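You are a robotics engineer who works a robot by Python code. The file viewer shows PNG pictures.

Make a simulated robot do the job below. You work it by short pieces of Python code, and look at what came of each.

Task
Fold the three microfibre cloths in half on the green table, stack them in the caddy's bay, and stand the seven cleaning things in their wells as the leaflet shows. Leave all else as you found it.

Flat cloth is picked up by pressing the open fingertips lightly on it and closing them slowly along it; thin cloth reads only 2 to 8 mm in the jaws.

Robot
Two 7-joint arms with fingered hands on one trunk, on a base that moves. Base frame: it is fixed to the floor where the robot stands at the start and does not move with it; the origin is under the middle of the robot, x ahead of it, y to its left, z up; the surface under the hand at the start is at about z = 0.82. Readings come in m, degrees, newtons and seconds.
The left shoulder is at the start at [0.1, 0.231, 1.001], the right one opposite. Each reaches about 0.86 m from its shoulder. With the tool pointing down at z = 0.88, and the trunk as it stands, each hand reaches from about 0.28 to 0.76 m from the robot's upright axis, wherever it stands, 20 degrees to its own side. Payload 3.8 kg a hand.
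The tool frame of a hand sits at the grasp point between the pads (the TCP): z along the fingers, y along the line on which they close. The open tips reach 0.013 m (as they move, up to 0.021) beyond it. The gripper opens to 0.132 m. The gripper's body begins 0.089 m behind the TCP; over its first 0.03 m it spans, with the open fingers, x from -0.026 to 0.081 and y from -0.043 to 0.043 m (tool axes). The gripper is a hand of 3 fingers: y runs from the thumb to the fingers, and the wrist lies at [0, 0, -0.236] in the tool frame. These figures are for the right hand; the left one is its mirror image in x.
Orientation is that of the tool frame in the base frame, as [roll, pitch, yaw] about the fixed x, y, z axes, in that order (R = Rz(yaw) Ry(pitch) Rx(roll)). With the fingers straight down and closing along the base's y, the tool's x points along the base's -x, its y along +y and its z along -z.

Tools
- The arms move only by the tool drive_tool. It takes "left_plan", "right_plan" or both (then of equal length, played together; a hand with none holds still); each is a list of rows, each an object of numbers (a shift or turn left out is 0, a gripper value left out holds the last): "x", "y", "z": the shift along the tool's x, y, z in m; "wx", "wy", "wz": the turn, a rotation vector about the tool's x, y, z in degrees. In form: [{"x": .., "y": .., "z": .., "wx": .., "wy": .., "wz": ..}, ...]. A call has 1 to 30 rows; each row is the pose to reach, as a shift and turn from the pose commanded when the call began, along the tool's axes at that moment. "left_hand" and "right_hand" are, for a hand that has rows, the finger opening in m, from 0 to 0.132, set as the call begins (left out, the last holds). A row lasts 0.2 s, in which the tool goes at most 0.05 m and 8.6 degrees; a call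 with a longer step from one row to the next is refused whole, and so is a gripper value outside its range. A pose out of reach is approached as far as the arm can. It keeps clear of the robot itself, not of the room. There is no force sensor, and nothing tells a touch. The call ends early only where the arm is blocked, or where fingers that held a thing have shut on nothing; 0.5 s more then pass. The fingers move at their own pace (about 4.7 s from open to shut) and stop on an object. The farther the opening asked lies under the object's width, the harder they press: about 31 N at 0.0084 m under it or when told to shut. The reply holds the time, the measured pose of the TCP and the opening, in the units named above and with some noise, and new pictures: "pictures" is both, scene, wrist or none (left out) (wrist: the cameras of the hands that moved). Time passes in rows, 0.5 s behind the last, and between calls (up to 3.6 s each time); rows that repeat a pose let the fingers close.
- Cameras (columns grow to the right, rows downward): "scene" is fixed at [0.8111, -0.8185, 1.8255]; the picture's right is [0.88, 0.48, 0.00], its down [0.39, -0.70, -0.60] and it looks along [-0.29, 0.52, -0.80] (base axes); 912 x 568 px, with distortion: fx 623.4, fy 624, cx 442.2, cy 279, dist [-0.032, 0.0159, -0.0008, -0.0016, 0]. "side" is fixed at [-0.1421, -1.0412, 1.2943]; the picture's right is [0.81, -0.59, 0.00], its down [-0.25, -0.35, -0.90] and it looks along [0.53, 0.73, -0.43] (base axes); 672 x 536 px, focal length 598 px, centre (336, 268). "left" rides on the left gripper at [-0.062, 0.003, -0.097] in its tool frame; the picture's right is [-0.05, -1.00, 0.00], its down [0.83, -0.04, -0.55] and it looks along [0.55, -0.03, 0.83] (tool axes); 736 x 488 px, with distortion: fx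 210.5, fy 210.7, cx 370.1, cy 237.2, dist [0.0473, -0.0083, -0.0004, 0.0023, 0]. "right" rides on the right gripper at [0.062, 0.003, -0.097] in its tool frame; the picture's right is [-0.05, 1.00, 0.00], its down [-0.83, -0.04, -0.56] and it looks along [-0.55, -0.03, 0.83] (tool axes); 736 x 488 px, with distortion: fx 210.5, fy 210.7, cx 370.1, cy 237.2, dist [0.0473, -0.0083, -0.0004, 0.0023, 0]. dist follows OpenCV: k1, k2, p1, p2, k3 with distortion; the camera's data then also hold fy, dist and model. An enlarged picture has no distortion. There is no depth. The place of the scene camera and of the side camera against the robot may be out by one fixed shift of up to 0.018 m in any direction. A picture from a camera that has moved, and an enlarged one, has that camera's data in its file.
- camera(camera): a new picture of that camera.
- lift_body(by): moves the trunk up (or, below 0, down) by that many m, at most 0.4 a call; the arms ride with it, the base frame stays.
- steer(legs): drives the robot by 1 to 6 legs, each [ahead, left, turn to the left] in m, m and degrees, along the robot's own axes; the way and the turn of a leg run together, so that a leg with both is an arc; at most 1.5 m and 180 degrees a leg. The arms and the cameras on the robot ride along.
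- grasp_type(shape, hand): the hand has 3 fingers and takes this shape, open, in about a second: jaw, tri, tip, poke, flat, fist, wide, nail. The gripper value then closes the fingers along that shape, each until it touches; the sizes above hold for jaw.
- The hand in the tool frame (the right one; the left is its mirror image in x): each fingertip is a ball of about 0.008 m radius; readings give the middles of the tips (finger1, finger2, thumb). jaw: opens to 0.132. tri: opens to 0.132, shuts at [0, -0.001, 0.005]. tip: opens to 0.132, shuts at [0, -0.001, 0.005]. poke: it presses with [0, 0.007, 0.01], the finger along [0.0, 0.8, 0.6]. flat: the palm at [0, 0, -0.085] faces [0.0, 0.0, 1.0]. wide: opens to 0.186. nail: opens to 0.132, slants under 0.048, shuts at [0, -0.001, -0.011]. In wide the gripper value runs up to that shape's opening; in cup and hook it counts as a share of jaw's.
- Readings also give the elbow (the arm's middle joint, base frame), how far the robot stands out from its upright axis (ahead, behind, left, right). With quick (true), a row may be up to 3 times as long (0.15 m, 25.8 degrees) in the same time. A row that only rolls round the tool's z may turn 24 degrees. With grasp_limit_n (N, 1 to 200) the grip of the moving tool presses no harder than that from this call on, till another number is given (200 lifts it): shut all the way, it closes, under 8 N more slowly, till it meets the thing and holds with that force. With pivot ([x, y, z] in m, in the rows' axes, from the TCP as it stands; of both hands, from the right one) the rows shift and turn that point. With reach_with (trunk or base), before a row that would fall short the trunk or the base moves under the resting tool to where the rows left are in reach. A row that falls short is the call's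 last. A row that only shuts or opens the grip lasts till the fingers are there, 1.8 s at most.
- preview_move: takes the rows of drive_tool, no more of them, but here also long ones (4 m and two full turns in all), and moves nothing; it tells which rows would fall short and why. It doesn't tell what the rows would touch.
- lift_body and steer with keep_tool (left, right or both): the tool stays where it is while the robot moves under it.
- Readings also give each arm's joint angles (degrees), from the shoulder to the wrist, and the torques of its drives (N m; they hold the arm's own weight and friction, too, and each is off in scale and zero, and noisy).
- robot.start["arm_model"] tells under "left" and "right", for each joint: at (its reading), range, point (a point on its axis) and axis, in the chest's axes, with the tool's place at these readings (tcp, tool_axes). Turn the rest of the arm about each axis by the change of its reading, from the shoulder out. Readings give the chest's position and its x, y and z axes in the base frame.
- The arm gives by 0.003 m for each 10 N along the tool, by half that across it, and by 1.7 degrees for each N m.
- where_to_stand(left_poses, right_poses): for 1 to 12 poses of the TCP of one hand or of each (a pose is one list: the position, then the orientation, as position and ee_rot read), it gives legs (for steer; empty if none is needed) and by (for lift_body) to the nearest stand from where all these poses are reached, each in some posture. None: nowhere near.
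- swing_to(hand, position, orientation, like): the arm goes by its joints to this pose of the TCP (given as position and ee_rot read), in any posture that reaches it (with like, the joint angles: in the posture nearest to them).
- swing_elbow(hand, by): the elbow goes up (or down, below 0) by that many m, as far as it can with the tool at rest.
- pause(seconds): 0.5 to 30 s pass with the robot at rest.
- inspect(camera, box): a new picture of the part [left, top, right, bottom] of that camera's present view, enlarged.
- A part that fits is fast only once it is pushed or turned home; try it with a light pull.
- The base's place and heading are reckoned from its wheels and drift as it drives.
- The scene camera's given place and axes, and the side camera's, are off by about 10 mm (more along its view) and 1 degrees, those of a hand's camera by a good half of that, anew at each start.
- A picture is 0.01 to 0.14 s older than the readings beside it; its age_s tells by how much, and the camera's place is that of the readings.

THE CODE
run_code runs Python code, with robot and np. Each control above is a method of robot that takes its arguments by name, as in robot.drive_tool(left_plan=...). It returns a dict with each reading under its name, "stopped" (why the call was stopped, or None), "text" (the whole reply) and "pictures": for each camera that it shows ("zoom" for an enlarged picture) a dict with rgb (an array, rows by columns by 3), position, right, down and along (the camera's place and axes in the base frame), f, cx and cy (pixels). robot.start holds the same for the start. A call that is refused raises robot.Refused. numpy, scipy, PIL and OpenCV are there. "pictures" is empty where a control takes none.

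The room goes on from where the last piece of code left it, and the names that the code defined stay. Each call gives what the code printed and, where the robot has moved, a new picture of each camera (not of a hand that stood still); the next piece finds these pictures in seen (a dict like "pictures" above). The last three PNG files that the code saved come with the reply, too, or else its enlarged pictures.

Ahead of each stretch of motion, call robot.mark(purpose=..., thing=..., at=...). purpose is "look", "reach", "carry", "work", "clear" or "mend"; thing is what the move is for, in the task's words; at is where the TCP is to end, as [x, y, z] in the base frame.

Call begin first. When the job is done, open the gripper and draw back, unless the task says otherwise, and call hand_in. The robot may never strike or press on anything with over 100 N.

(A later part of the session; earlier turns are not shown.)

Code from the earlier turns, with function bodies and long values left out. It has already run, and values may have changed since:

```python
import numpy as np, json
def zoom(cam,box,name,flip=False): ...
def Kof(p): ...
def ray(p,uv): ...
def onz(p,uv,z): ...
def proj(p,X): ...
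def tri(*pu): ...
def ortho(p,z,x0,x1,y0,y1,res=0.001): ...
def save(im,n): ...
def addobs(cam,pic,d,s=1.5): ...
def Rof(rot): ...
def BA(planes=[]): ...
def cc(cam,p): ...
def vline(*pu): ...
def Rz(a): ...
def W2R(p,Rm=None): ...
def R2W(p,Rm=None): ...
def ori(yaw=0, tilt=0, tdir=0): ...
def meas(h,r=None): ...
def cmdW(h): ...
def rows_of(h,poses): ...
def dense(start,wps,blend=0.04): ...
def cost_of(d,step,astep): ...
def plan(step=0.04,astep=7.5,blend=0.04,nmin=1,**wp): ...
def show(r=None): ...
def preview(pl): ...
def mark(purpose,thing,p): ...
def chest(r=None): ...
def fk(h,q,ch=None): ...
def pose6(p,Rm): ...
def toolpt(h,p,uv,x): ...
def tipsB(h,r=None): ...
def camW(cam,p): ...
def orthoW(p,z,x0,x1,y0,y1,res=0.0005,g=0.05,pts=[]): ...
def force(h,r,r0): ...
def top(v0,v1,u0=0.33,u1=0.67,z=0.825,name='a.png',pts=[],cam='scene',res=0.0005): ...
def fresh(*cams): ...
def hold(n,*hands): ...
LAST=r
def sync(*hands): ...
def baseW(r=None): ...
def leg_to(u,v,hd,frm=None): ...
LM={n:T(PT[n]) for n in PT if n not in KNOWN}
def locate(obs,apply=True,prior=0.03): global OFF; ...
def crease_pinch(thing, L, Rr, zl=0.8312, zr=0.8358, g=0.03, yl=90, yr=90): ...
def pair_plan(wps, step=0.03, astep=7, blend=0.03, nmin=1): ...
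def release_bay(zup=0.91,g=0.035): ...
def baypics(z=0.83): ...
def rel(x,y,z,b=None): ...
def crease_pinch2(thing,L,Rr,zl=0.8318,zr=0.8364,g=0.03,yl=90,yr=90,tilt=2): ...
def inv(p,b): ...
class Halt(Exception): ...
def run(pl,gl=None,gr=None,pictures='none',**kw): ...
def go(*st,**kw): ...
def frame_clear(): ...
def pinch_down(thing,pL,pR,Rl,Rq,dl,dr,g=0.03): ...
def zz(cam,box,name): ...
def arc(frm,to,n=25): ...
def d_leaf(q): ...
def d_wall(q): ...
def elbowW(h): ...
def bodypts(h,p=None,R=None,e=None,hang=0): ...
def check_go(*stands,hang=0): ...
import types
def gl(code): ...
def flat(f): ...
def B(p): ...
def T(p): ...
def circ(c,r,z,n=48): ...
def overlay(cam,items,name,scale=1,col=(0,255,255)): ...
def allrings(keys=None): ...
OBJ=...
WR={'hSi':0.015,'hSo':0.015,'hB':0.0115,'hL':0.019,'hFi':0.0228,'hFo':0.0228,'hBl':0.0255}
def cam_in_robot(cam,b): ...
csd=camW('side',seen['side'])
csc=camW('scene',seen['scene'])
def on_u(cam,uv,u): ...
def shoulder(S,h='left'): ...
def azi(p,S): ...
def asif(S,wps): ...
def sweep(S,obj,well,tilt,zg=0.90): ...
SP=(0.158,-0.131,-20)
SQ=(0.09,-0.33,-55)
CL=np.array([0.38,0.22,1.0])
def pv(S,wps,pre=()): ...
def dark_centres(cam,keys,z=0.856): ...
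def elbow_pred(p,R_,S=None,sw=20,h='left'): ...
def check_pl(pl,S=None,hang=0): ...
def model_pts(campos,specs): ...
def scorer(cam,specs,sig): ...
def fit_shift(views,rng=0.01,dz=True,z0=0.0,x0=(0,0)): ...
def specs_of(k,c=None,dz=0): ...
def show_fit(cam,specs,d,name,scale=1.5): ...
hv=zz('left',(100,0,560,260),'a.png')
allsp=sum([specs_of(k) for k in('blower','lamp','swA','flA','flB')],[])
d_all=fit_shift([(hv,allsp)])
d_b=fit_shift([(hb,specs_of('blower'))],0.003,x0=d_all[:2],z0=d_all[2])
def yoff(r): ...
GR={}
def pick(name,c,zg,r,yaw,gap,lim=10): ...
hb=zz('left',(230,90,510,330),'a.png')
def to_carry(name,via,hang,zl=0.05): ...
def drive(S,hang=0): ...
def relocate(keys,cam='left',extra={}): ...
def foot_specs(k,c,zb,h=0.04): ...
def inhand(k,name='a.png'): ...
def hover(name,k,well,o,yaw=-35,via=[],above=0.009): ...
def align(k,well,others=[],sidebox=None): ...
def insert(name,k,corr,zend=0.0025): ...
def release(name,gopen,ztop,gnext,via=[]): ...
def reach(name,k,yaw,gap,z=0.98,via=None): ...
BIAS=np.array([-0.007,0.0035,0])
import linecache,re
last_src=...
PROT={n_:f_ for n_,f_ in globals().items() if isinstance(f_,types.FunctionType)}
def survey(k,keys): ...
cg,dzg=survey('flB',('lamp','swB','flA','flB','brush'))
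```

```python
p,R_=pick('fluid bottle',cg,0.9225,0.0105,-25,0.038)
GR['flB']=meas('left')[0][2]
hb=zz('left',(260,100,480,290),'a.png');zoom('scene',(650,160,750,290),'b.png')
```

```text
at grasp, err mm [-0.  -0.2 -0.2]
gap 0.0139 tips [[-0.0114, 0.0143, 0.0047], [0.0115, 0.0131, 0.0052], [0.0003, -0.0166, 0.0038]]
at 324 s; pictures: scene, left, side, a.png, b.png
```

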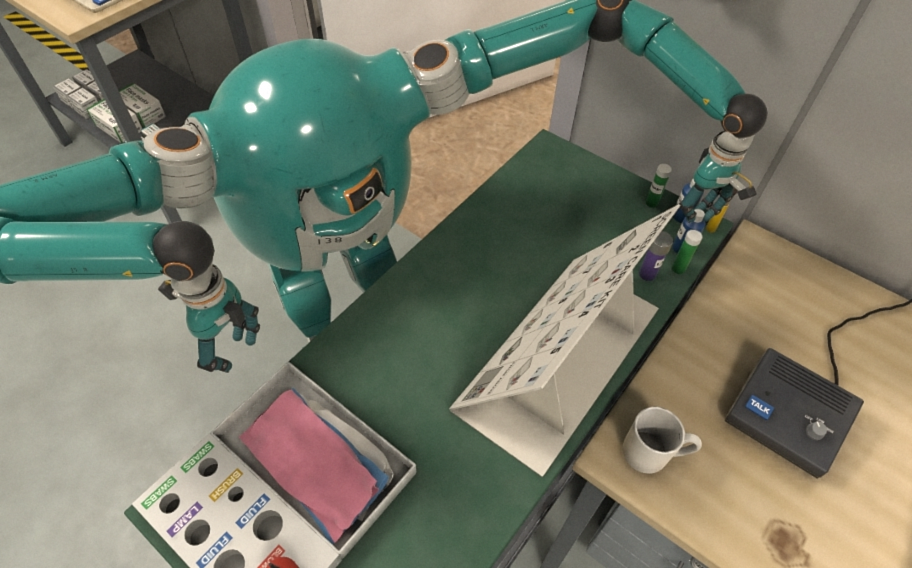

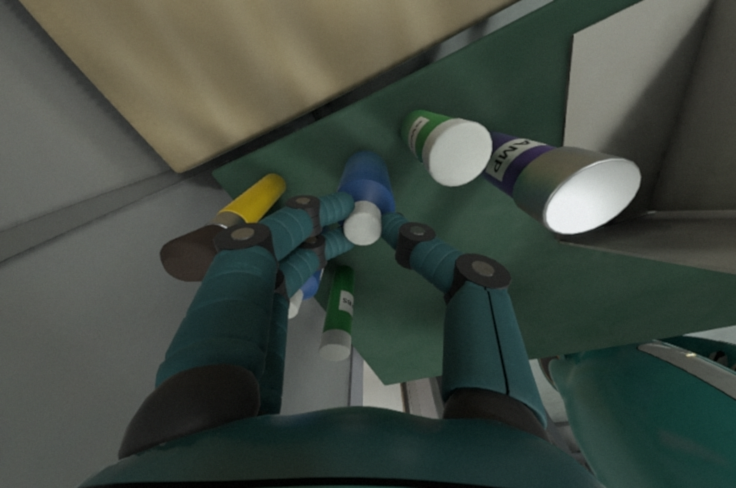

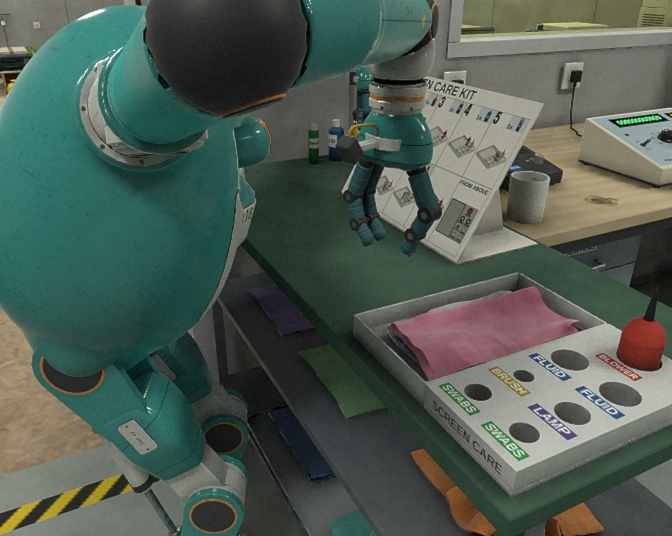

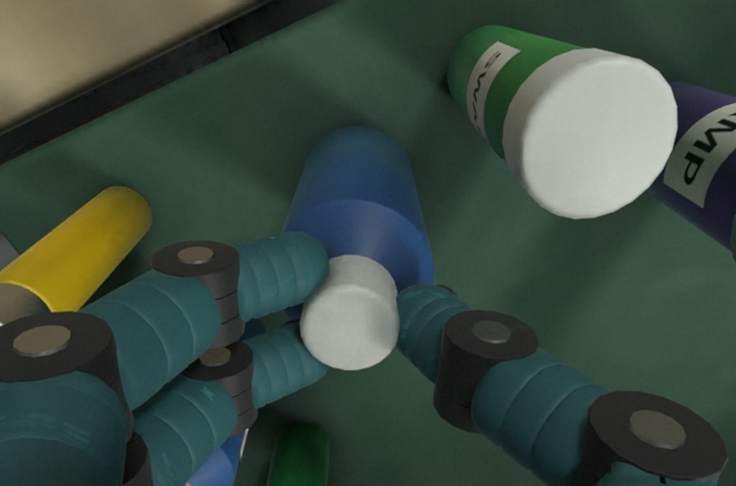

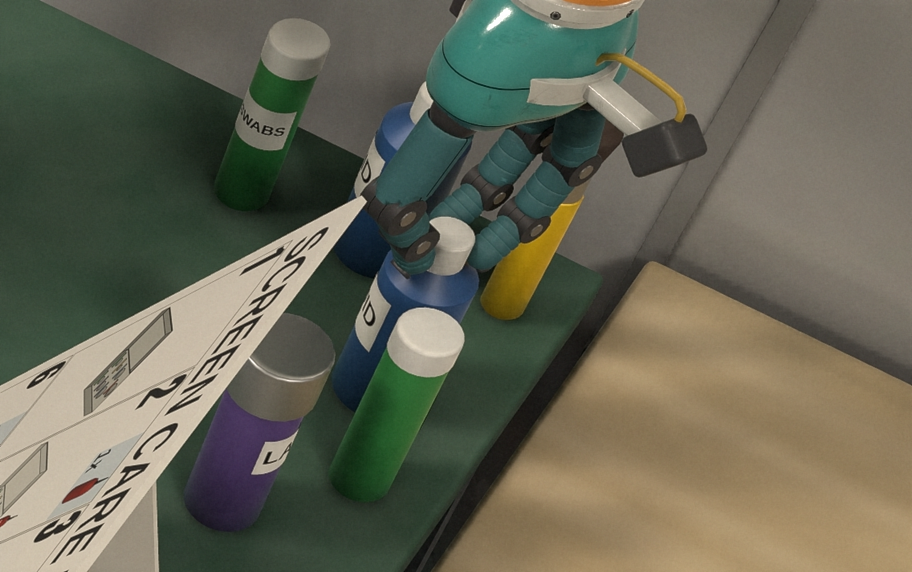

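```python
mark('carry','fluid bottle',(0.56,-0.705,0.927))
to_carry('fluid bottle',[((0.70,0.268,1.01),ori(-18)),((0.605,0.16,1.01),ori(-8))],0.10,zl=0.06)
if LAST['left_finger_gap']<0.010: raise Halt('lost it')
drive(SQ,0.10)
relocate(['hSi','hSo','hB','hL'])
oh=inhand('flB')
hover('fluid bottle','flB','hFo',oh+0);show()
cr_=align('flB','hFo',['hB','hSi','hSo'])
```

```text
{'leaf': (0.044, 'load'), 'wall': (0.062, 'elbow')} reach 0.326 0.546 rows 15
gap 0.0135
{'leaf': (0.043, 'left load', [0.17, -0.15, -23.42]), 'wall': (0.216, 'left elbow', [0.17, -0.13, -20.55])} base umax 0.167
legs [[0.0611, -0.2066, -34.45]] stopped None base [  0.0918  -0.3325 -54.4491]
hSi off mm [ 2.8 -3.2] score 4.48
hSo off mm [ 2.8 -1.6] score 4.59
hB off mm [ 1.6 -3.6] score 4.7
corr mm,deg [-1.0051  3.8792 -0.1027] OFF [ 0.0039 -0.0024 -1.9536] res [0.1 0.2 0.1]
foot in tool frame mm [1.  4.1]
{'leaf': (0.215, 'elbow'), 'wall': (0.703, 'elbow')} reach 0.358 0.545 rows 8
t 332.5 stopped None base [0.0256, -0.3427, -66.0] chest [0.0333, -0.3618, 1.1348]
left p [ 0.5592 -0.7093  0.9657] err [ 0.5779 -0.4469  0.1   ] rot err [-0.3 -0.   0.1] gap 0.0129 elbow [ 0.584 -0.411  1.23 ]
   q [117.5, 52.9, -92.5, 76.3, -72.2, 82.6, -24.7] tq [17.3, 5.01, 7.09, -1.43, -0.12, -0.07, 0.02] tips [[-0.012, 0.0145, 0.0045], [0.0125, 0.0117, 0.005], [0.0003, -0.0166, 0.0038]]
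right p [ 0.061  -0.7535  0.9999] err [0.1555 0.2363 0.3   ] rot err [0. 0. 0.] gap 0.0343 elbow [-0.238 -0.775  1.244]
   q [111.6, 99.0, -76.2, 138.1, 110.4, -86.3, -66.5] tq [8.07, 1.16, 7.45, -0.94, 0.01, 0.04, 0.43] tips [[0.012, 0.0255, 0.0049], [-0.0114, 0.0258, 0.0047], [-0.0005, -0.0269, 0.0043]]
deck [ 2.5  0.2 -8.1] well [ 3.  -0.6 -2.8] foot [ 5.3 -1.1  0. ] => correction mm [-3.2  2.3]
side: correction mm [ 0.9 -1.5] across view -1.7 (hand cam says 3.7 )
at 333 s; pictures: scene, right, left, side, a.png, c.png, b.png
```

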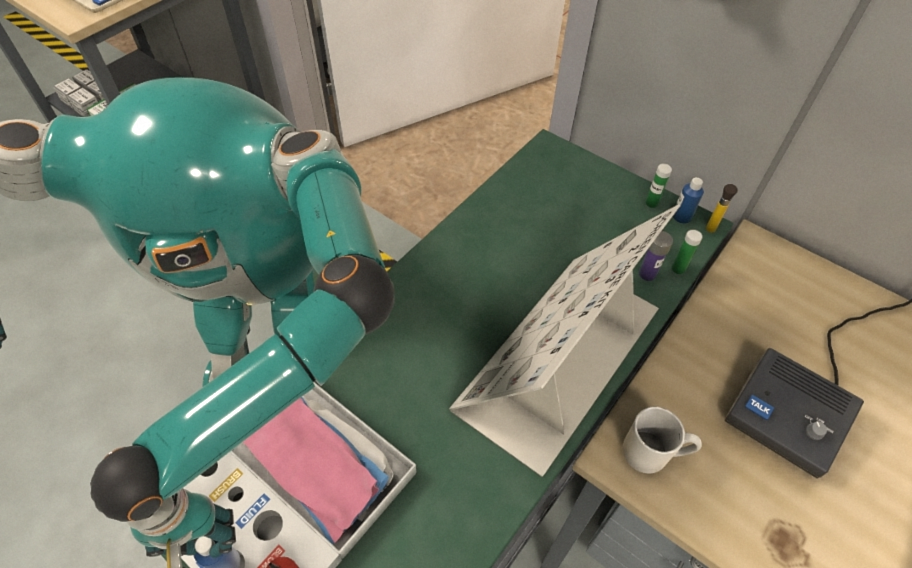

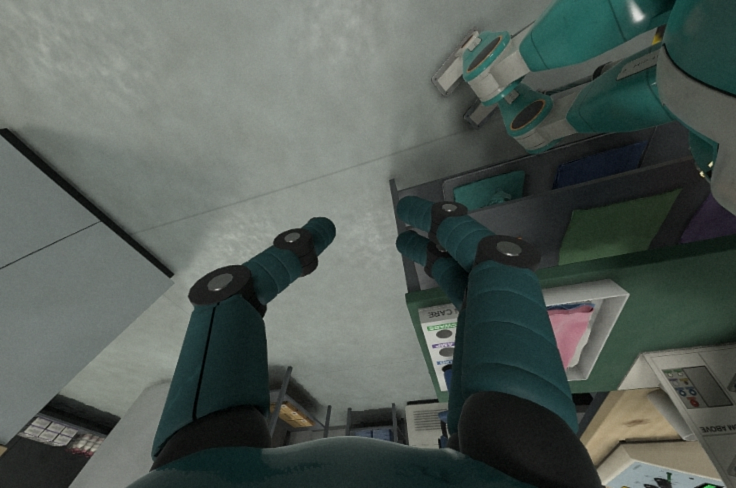

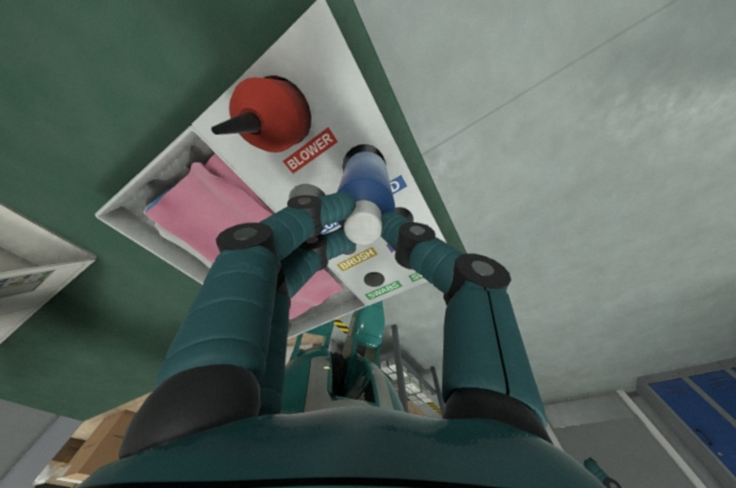

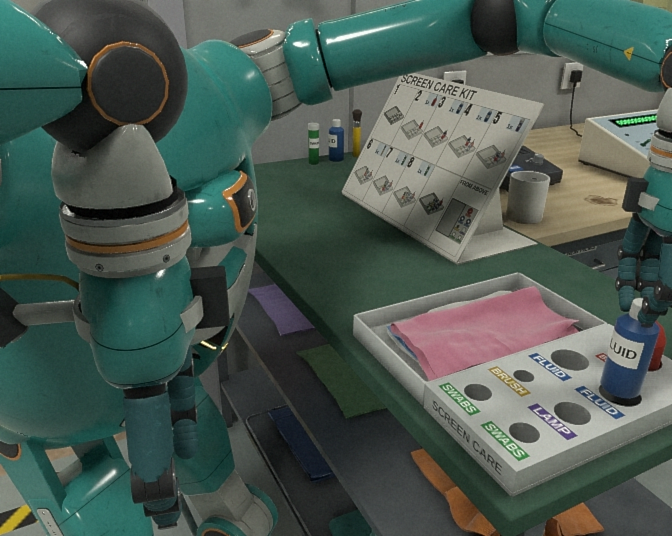

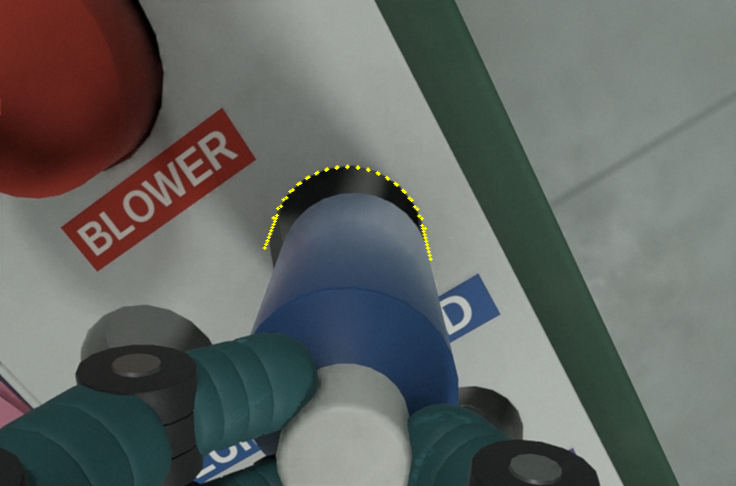

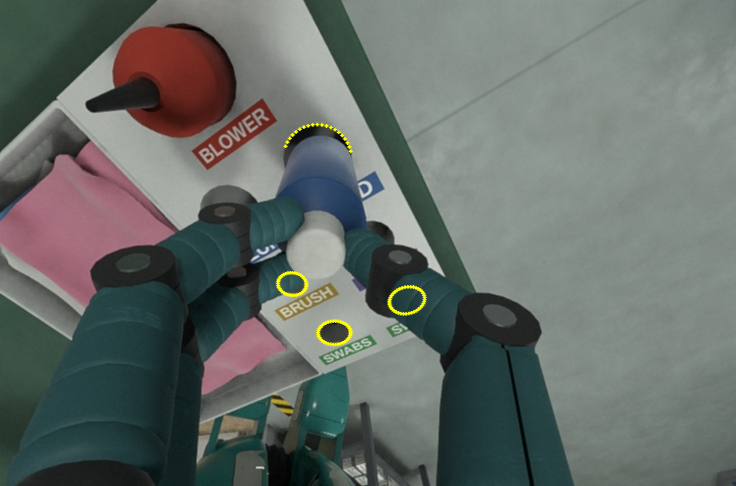

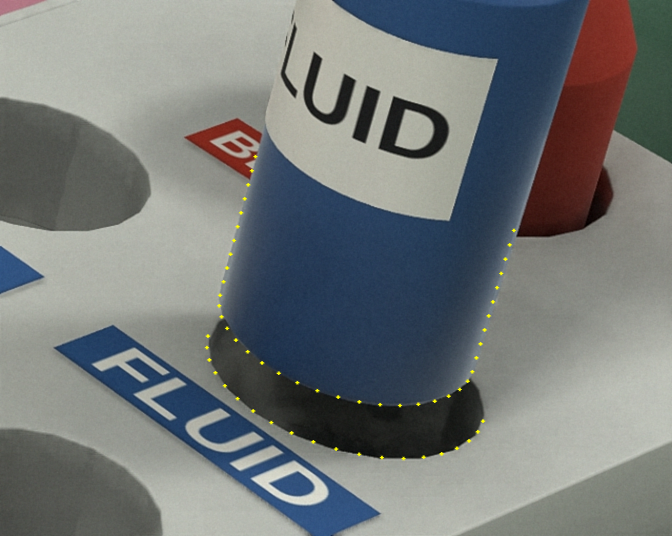

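```python
def align(k,well,o):
    p,R_=meas('left');w=LM[well][:2]
    v=zz('left',(285,95,455,235),'a.png');rim=[('near',w,WR[well],0.856)]
    c=(p+R_@np.r_[o[:2],0])[:2];zb=p[2]-GR[k]+0.822-0.0028;sp=foot_specs(k,c,zb,0.03)
    df=fit_shift([(v,sp)],0.001,dz=False)
    dw=fit_shift([(v,rim)],0.004,x0=(0.003,0.0005),z0=-0.0028,dz=False)
    ch=(w+dw[:2])-(c+df[:2])
    im=show_fit(v,rim,dw,None,1);v2=dict(v);v2['rgb']=im;show_fit(v2,sp,df,'a.png',1)
    cs_=camW('side',seen['side']);uv=proj(cs_,[w[0],w[1],0.875])[0]
    box=np.clip([uv[0]-48,uv[1]-45,uv[0]+48,uv[1]+40],0,[672,536,672,536]).astype(int).tolist()
    s=zz('side',box,'b.png');sp2=foot_specs(k,w,zb+0.0028,0.03)
    ds=fit_shift([(s,sp2)],0.004,x0=-ch,dz=False);dr=fit_shift([(s,rim)],0.002,dz=False)
    dv=np.r_[w,0]-s['position'];n=np.array([-dv[1],dv[0]]);n/=np.linalg.norm(n);y=R_[:2,1]
    cmb=np.linalg.solve(np.array([y,n]),[ch@y,(dr-ds)[:2]@n])
    print('well',(dw*1000).round(1),'foot',(df*1000).round(1),'hand',(ch*1000).round(1),'side',((dr-ds)[:2]*1000).round(1),'combined',(cmb*1000).round(1))
    im=show_fit(s,rim,dr,None,1);s2=dict(s);s2['rgb']=im;show_fit(s2,sp2,ds,'b.png',1)
    return cmb+(p-cmdW('left')[0])[:2]*0.5
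cr_=align('flB','hFo',oh)
if np.linalg.norm(cr_-[0.003,-0.0005])<0.0012:
    insert('fluid bottle','flB',cr_)
    zoom('side',(560,290,672,420),'c.png')
```

```text
well [ 3.  -0.6 -2.8] foot [-0.6 -0.3  0. ] hand [3.  0.2] side [ 0.9 -1.5] combined [3.3 0. ]
entered, err mm [ 0.3  0.  -0.2] force [ 0.3  1.1 -0.1]
z 0.9251 err mm [-0.2 -0.7  2.9] force [0.4 2.1 5.6]
at 335 s; pictures: scene, left, side, a.png, b.png, c.png
```

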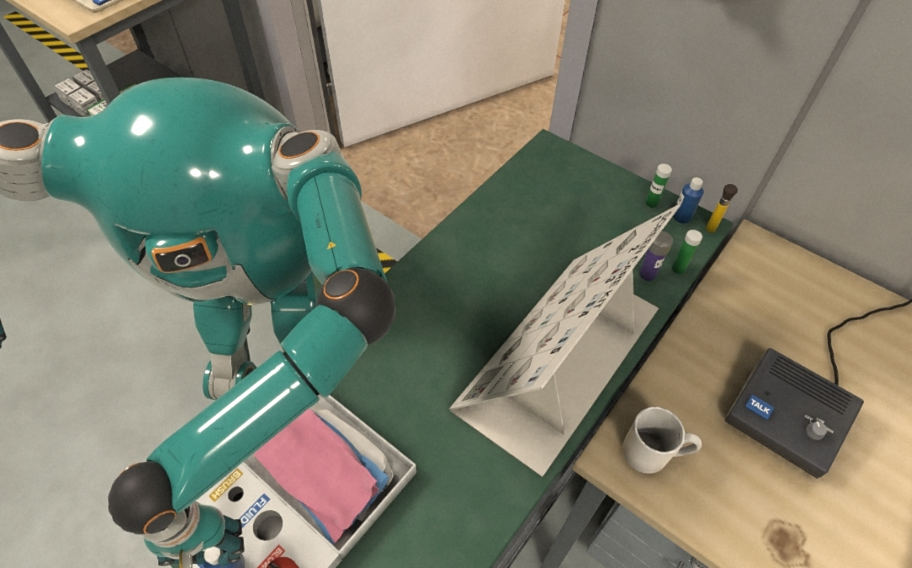

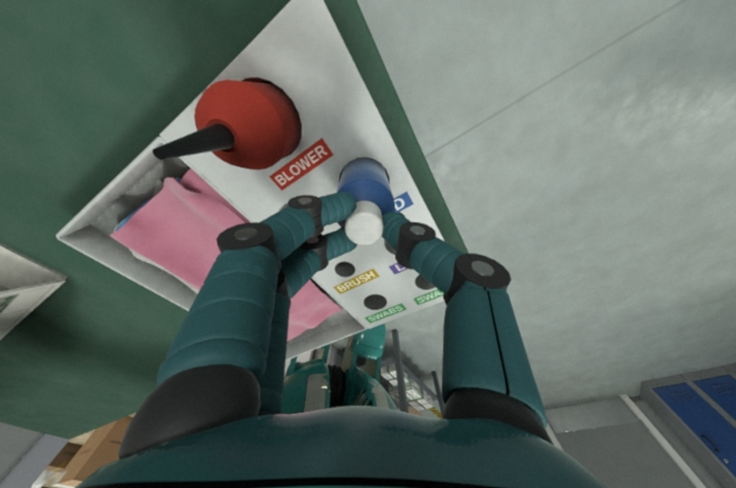

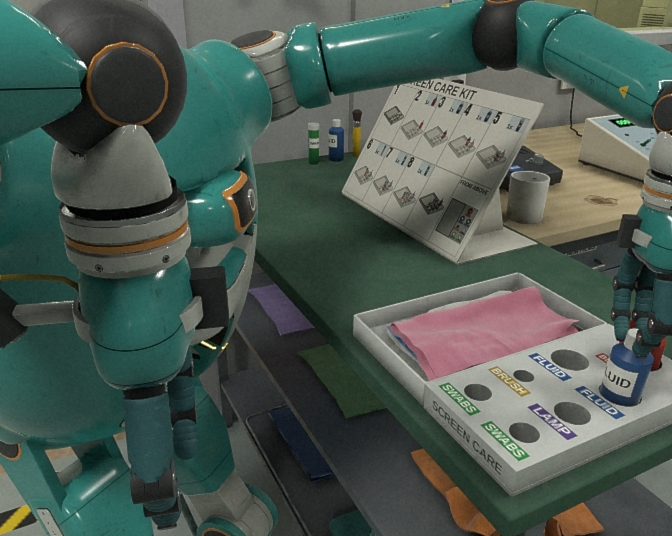

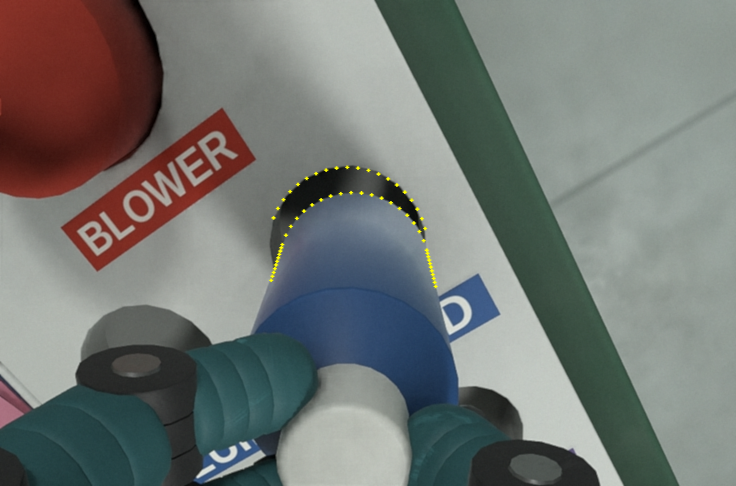

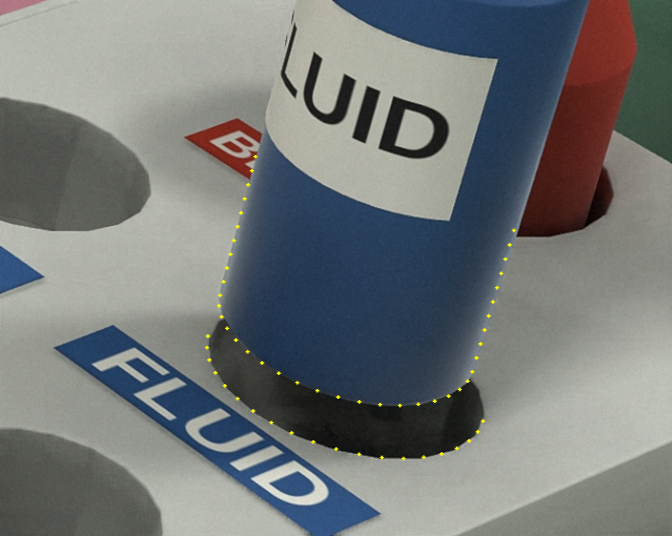

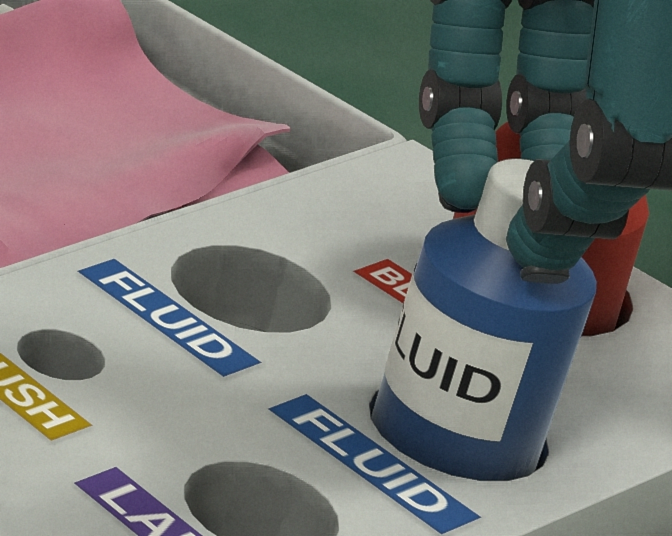

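```python
def release(name,gopen,ztop,via=[]):
    p,R_=cmdW('left');b_=baseW();p=np.r_[p[:2],meas('left')[0][2]]
    mark('clear',name,rel(*CL))
    run({'left':[(p,R_)]*3},gl=gopen)
    print('opened',LAST['left_finger_gap'],LAST['left_fingertips'])
    if LAST['left_finger_gap']<gopen-0.005: raise Halt('did not open')
    up=np.r_[p[:2],ztop]
    run(plan(left=[(up,R_),(up+[-0.005,0.012,0.015],R_)]+via+[(rel(*CL),ori(b_[2]+20))],step=0.04,blend=0.015))
release('fluid bottle',0.032,0.968)
zoom('side',(540,260,672,420),'b.png')
mark('reach','fluid bottle',(0.753,0.376,0.98))
drive(SP)
relocate(['hSi','hSo','hB','hL'],'right')
BIAS=np.array([-0.007,0.005,0])
reach('fluid bottle','flA',0,0.04,z=0.985,via=[((0.64,0.16,1.0),ori(0))]);show();print(frame_clear())
cg,dzg=survey('flA',('swA','swB','flA','brush'));print(cg,dzg)
```

```text
opened 0.0307 [[-0.0121, 0.0231, 0.0064], [0.0121, 0.0231, 0.0054], [0.0006, -0.0245, 0.0042]]
{'leaf': (0.104, 'left cam', [0.16, -0.15, -22.86]), 'wall': (0.209, 'left elbow', [0.16, -0.13, -20.0])} base umax 0.158
legs [[-0.0665, 0.2018, 34.35]] stopped None base [  0.1528  -0.1357 -20.1464]
hSi off mm [1.2 2. ] score 3.92
hSo off mm [1.6 3.6] score 4.2
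hB off mm [0.4 2. ] score 3.96
hL off mm [0.4 3.6] score 3.46
corr mm,deg [-0.1498 -2.7343  0.0891] OFF [ 0.0039  0.0001 -1.8646] res [0.2 0.4 0.4 0.3]
{'leaf': (0.067, 'cam'), 'wall': (0.052, 'knuck')} reach 0.344 0.571 rows 13
t 344.4 stopped None base [0.1261, -0.166, -31.8] chest [0.1444, -0.1766, 1.1354]
left p [0.7462 0.3773 0.9858] err [ 0.3542 -0.268   0.8   ] rot err [-0.1  0.2 -0.2] gap 0.038 elbow [0.452 0.332 1.231]
   q [105.0, 108.5, -98.0, 64.4, -69.8, 86.7, -93.8] tq [7.35, 3.61, 6.53, -1.45, -0.14, -0.09, 0.02] tips [[-0.0122, 0.028, 0.0064], [0.0119, 0.0282, 0.0057], [0.0007, -0.0292, 0.0034]]
right p [ 0.369  -0.5051  0.9997] err [ 0.118  -0.0779 -0.1   ] rot err [ 0.   0.  -0.1] gap 0.0343 elbow [ 0.133 -0.689  1.245]
   q [111.4, 98.9, -76.4, 138.1, 110.3, -86.1, -66.5] tq [8.74, 0.24, 7.72, -1.28, 0.11, 0.03, 0.39] tips [[0.012, 0.0255, 0.0049], [-0.0114, 0.0258, 0.0047], [-0.0005, -0.0269, 0.0043]]
(np.float64(0.122), array([0.452, 0.332, 1.231]))
all [-10.4   5.5  -2.6]
flA [-10.3   5.4  -2.6]
[0.7425 0.3811] -0.0026377950713972345
at 344 s; pictures: scene, right, left, side, b.png, a.png, c.png
```

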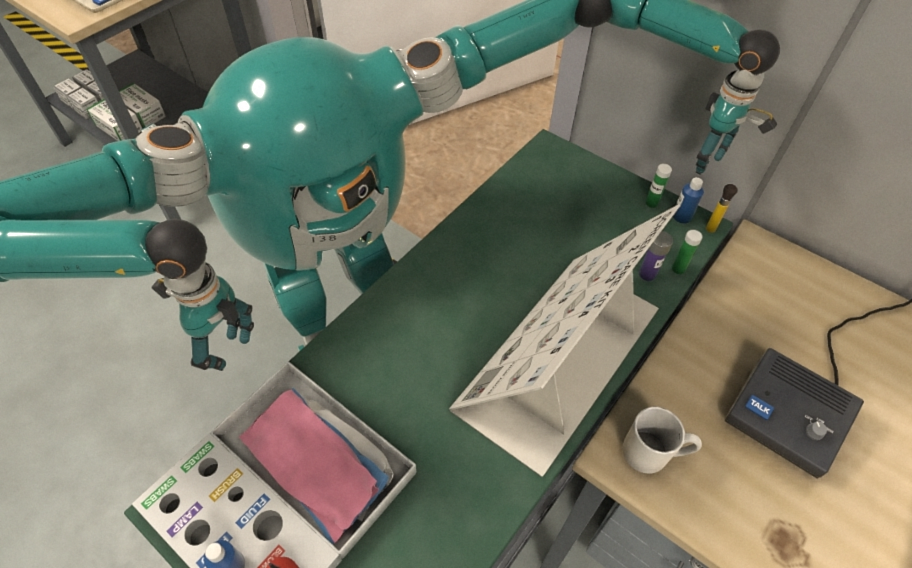

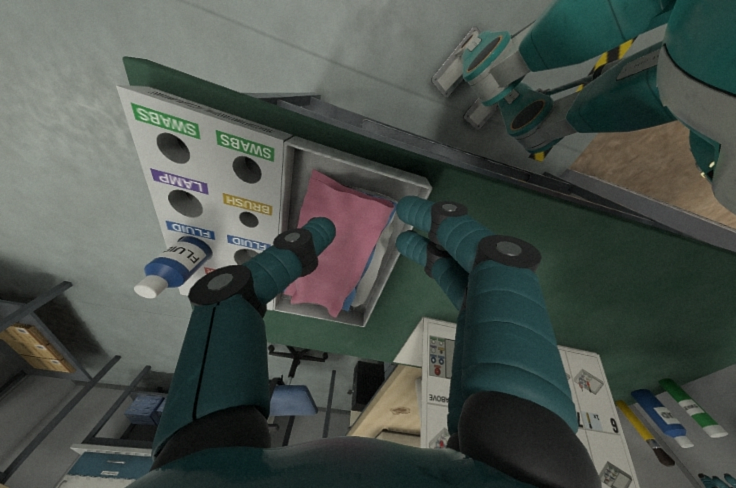

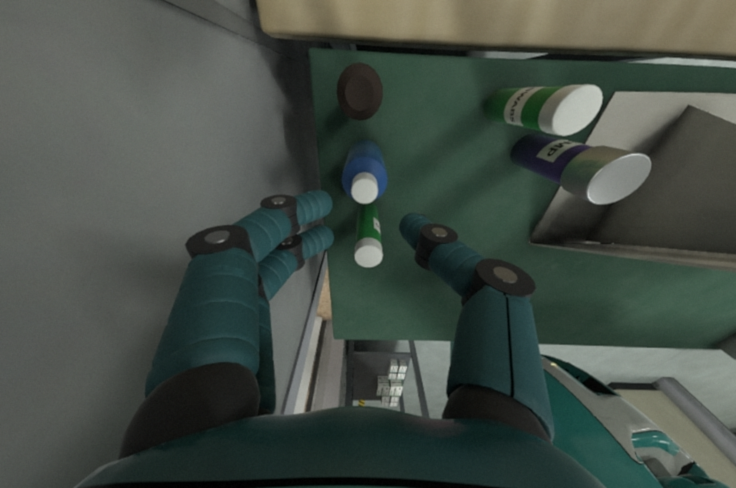

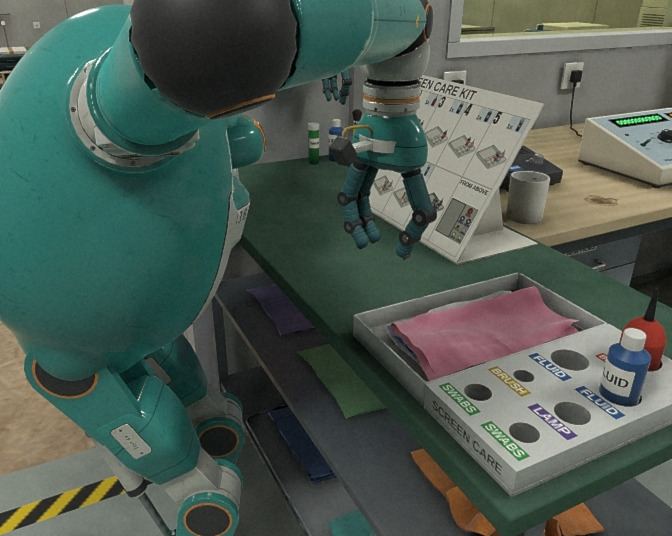

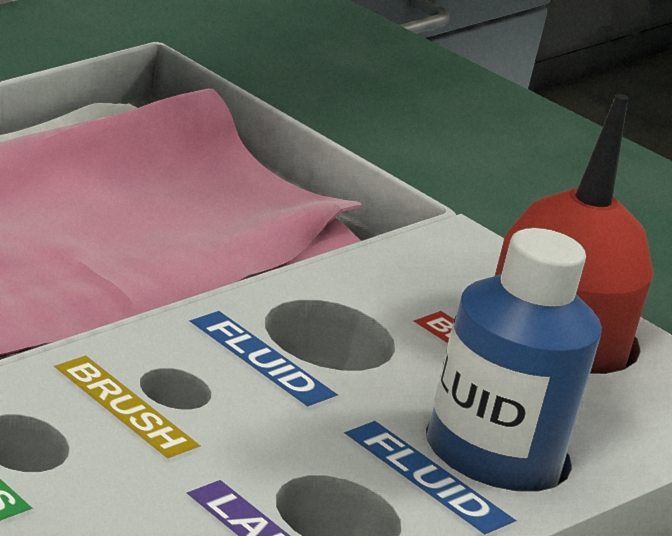

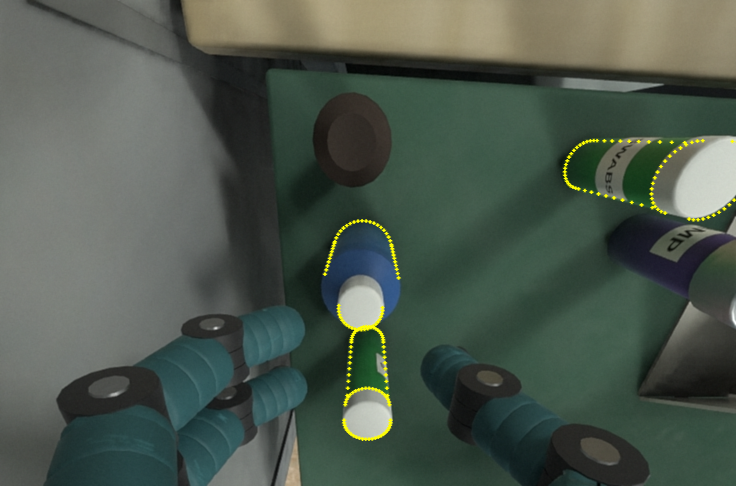

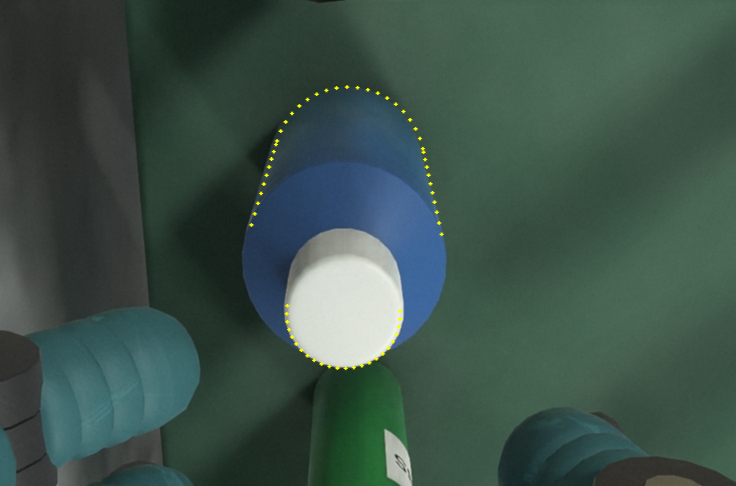

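```python
p,R_=pick('fluid bottle',cg+[0.0005,0],0.9222,0.0105,0,0.038)
GR['flA']=meas('left')[0][2]
zoom('left',(260,100,480,290),'c.png')
if not 0.011<LAST['left_finger_gap']<0.018: raise Halt('odd grasp')
mark('carry','fluid bottle',(0.559,-0.632,0.927))
to_carry('fluid bottle',[((0.715,0.285,1.005),ori(0)),((0.605,0.16,1.01),ori(0))],0.10,zl=0.06)
if LAST['left_finger_gap']<0.010: raise Halt('lost it')
drive(SQ,0.10)
relocate(['hSi','hSo','hB','hL'])
oh=inhand('flA')
def hover(name,k,well,o,yaw=-35,via=[],above=0.009,bias=(0.003,0.0)):
    R_=ori(yaw);w=LM[well];p=np.array([w[0]+bias[0],w[1]+bias[1],GR[k]+0.034+above])-R_@np.r_[o[:2],0]
    mark('carry',name,p)
    pl=plan(left=via+[(p+[0,0,0.025],R_),(p,R_)],step=0.04,blend=0.025)
    if check_pl(pl)<0.02: raise Halt('near')
    run(pl);return p
hover('fluid bottle','flA','hFi',oh,bias=(0.002,0));show()
cr_=align('flA','hFi',oh)
```

```text
at grasp, err mm [-0.3  0.3  0.9]
gap 0.0116 tips [[-0.0117, 0.0144, 0.0051], [0.0121, 0.0121, 0.0045], [-0.0005, -0.014, 0.0047]]
{'leaf': (0.048, 'load'), 'wall': (0.053, 'knuck')} reach 0.334 0.565 rows 15
gap 0.0116
{'leaf': (0.054, 'left load', [0.15, -0.17, -26.03]), 'wall': (0.218, 'left elbow', [0.15, -0.14, -20.24])} base umax 0.153
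legs [[0.0681, -0.1933, -34.76]] stopped None base [  0.093   -0.3277 -55.4354]
hSi off mm [ 2.  -2.4] score 4.22
hSo off mm [ 2.  -1.2] score 4.3
hB off mm [ 0.8 -2.8] score 4.44
corr mm,deg [-0.211   3.1762 -0.0713] OFF [ 0.0044 -0.003  -1.9359] res [0.  0.1 0.1]
foot in tool frame mm [1.7 2.6]
{'leaf': (0.197, 'elbow'), 'wall': (0.707, 'elbow')} reach 0.355 0.481 rows 7
t 356.1 stopped None base [0.0291, -0.3397, -67.0] chest [0.0354, -0.3582, 1.1363]
left p [ 0.5618 -0.6347  0.9659] err [0.4499 0.0972 0.2   ] rot err [0.1 0.  0.1] gap 0.0116 elbow [ 0.619 -0.343  1.232]
   q [114.2, 67.1, -88.9, 95.5, -75.1, 82.9, -18.4] tq [15.37, 4.37, 7.66, -1.05, -0.11, -0.08, -0.03] tips [[-0.0117, 0.0144, 0.0051], [0.0121, 0.0121, 0.0045], [-0.0005, -0.014, 0.0047]]
right p [ 0.0536 -0.7487  0.9997] err [0.0778 0.1181 0.1   ] rot err [-0.   0.   0.1] gap 0.0343 elbow [-0.246 -0.763  1.246]
   q [111.2, 98.8, -76.5, 138.0, 110.1, -86.0, -66.5] tq [8.44, 0.91, 7.28, -0.96, 0.13, 0.04, 0.39] tips [[0.012, 0.0255, 0.0049], [-0.0114, 0.0258, 0.0047], [-0.0005, -0.0269, 0.0043]]
well [ 2.3  0.6 -2.8] foot [0.2 0.2 0. ] hand [-0.3  0.3] side [-2.9 -1.9] combined [-0.2  0.2]
at 356 s; pictures: scene, right, left, side, c.png, a.png, b.png
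```

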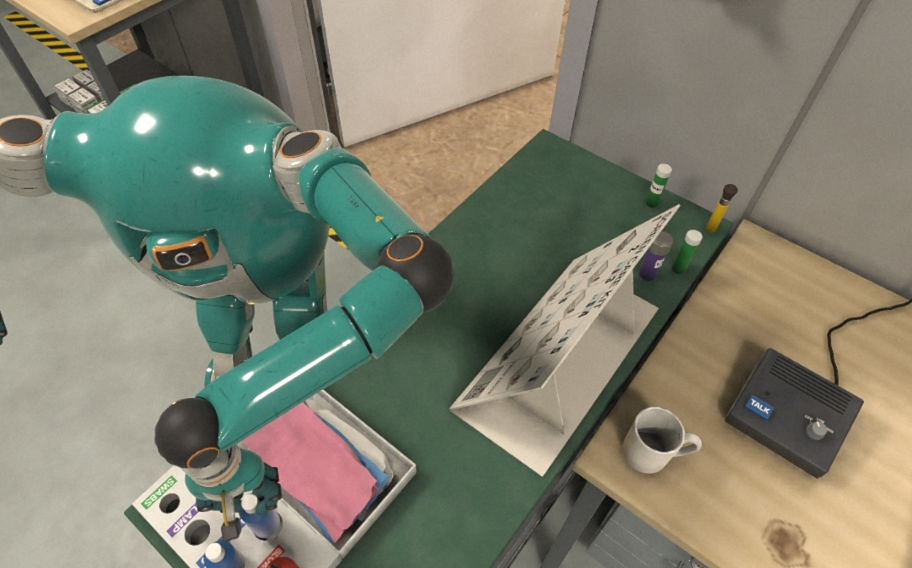

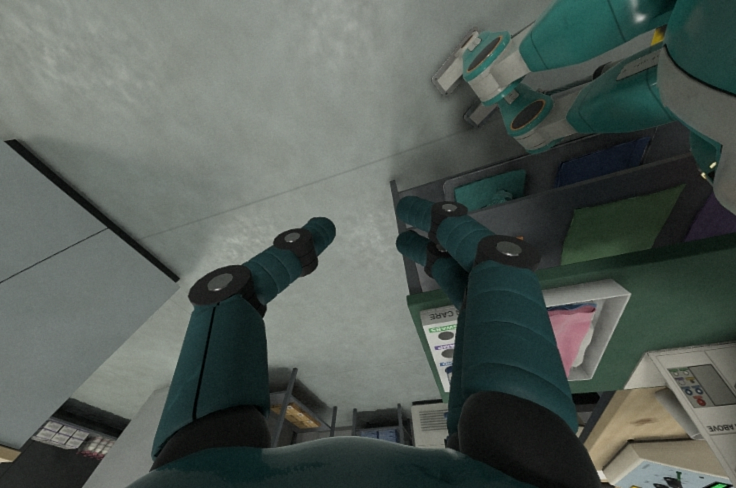

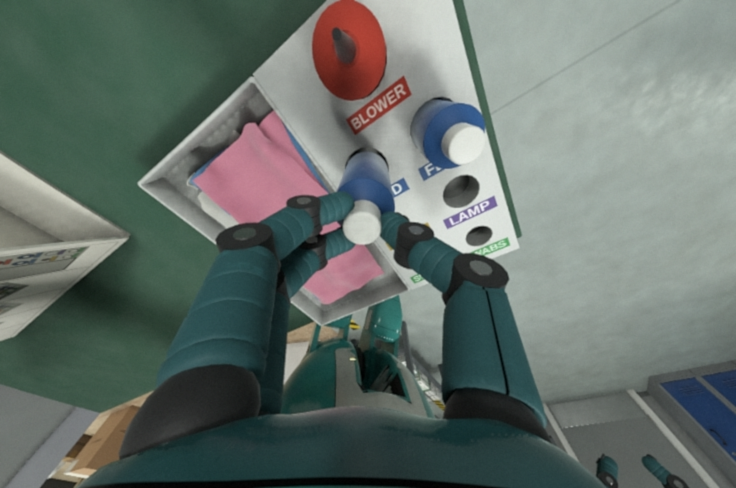

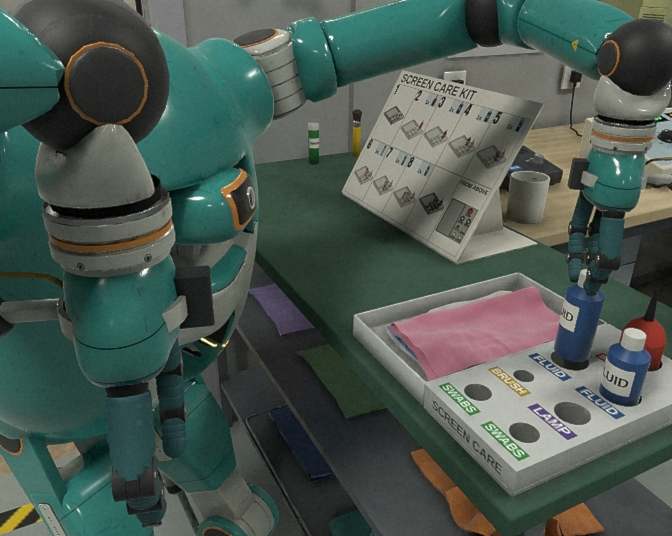

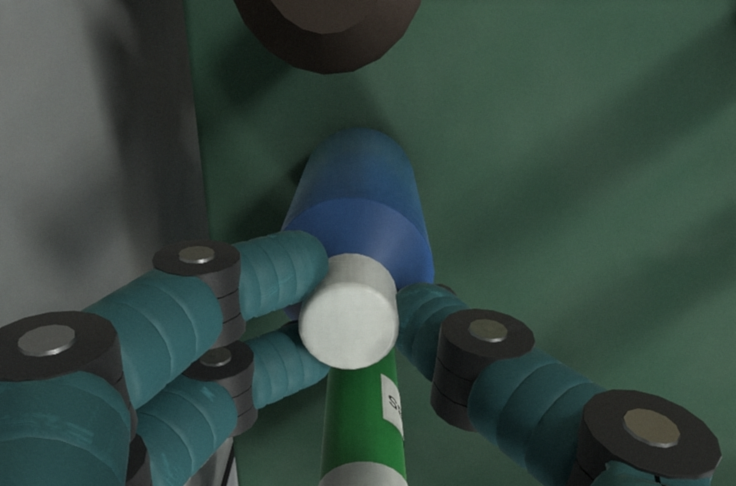

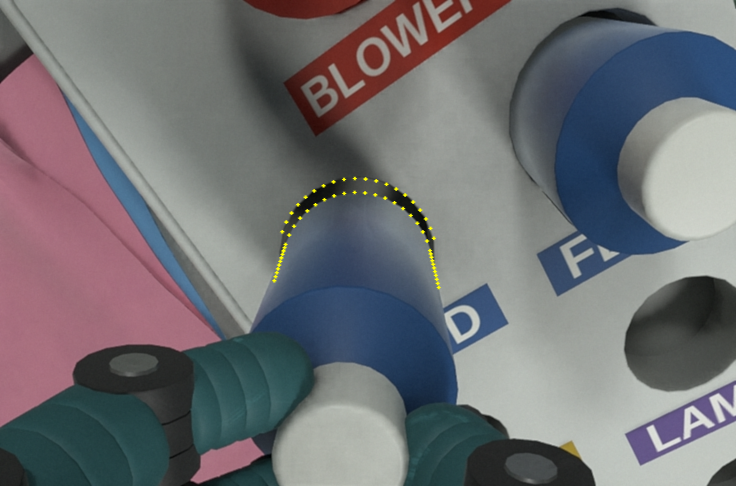

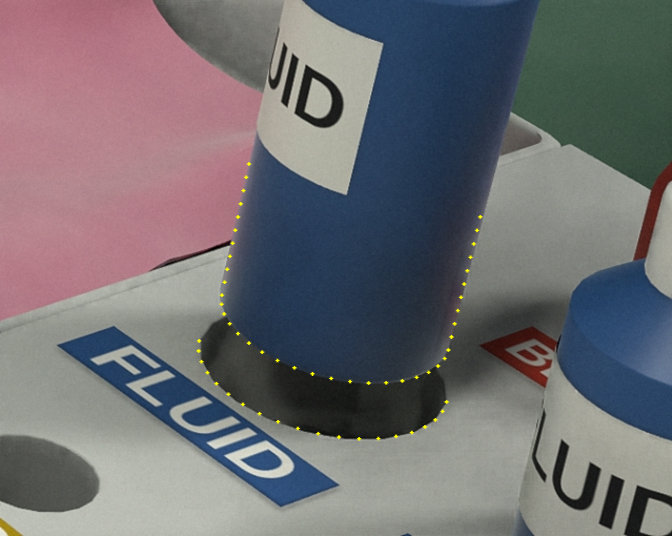

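```python
insert('fluid bottle','flA',cr_,zend=0.003)
release('fluid bottle',0.032,0.968)
zoom('side',(520,260,672,420),'b.png')
mark('reach','lamp',(0.77,0.184,0.985))
drive(SP)
relocate(['hSi','hSo','hB','hL'],'right')
BIAS=np.array([-0.006,0.005,0])
reach('lamp','lamp',90,0.06,z=0.985,via=[((0.60,0.13,1.0),ori(45)),((0.68,0.205,0.995),ori(78))]);show()
cg,dzg=survey('lamp',('swA','swB','lamp','brush'));print(cg,dzg)
zoom('scene',(590,100,760,290),'b.png')
```

```text
entered, err mm [-0.3 -0.4  0.1] force [ 0.5  0.1 -0.3]
z 0.9257 err mm [-0.8 -0.4  1.7] force [-0.5  1.3  4.3]
opened 0.0304 [[-0.0112, 0.0242, 0.0048], [0.0116, 0.0231, 0.0053], [0.0001, -0.025, 0.0041]]
{'leaf': (0.103, 'left cam', [0.16, -0.17, -25.9]), 'wall': (0.208, 'left elbow', [0.16, -0.13, -20.0])} base umax 0.158
legs [[-0.0675, 0.1967, 35.36]] stopped None base [  0.1541  -0.1321 -18.9641]
hSi off mm [1.6 2. ] score 3.78
hSo off mm [2.4 3.6] score 4.03
hB off mm [0.8 2.4] score 3.66
hL off mm [0.8 4. ] score 3.36
corr mm,deg [ 0.1483 -2.5388  0.1744] OFF [ 0.0038 -0.0009 -1.7615] res [0.3 0.5 0.3 0.4]
{'leaf': (0.03, 'palm'), 'wall': (0.073, 'elbow')} reach 0.334 0.514 rows 15
t 367.8 stopped None base [0.1289, -0.1632, -30.6] chest [0.1467, -0.1749, 1.1354]
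left p [0.7677 0.1899 0.9839] err [ 0.1072  1.0937 -1.1   ] rot err [ 0.1 -0.  -0.1] gap 0.0591 elbow [0.493 0.306 1.234]
   q [109.4, 98.6, -92.8, 85.9, -73.7, 85.9, 28.3] tq [9.57, 2.92, 7.31, -1.16, -0.1, -0.02, 0.04] tips [[-0.0123, 0.0375, 0.0054], [0.0117, 0.0383, 0.0046], [0.0002, -0.0391, 0.0041]]
right p [ 0.3756 -0.4994  0.9998] err [0.3893 1.0993 0.4   ] rot err [0. 0. 0.] gap 0.0343 elbow [ 0.143 -0.688  1.245]
   q [111.4, 98.9, -76.3, 138.1, 110.3, -86.2, -66.5] tq [8.17, 1.11, 7.23, -1.4, 0.06, -0.06, 0.36] tips [[0.012, 0.0255, 0.0049], [-0.0114, 0.0258, 0.0047], [-0.0005, -0.0269, 0.0043]]
all [-8.6  2.4 -2. ]
lamp [-8.7  2.9 -2. ]
[0.7615 0.1867] -0.0019519548463104957
at 368 s; pictures: scene, right, left, side, a.png, c.png, b.png
```

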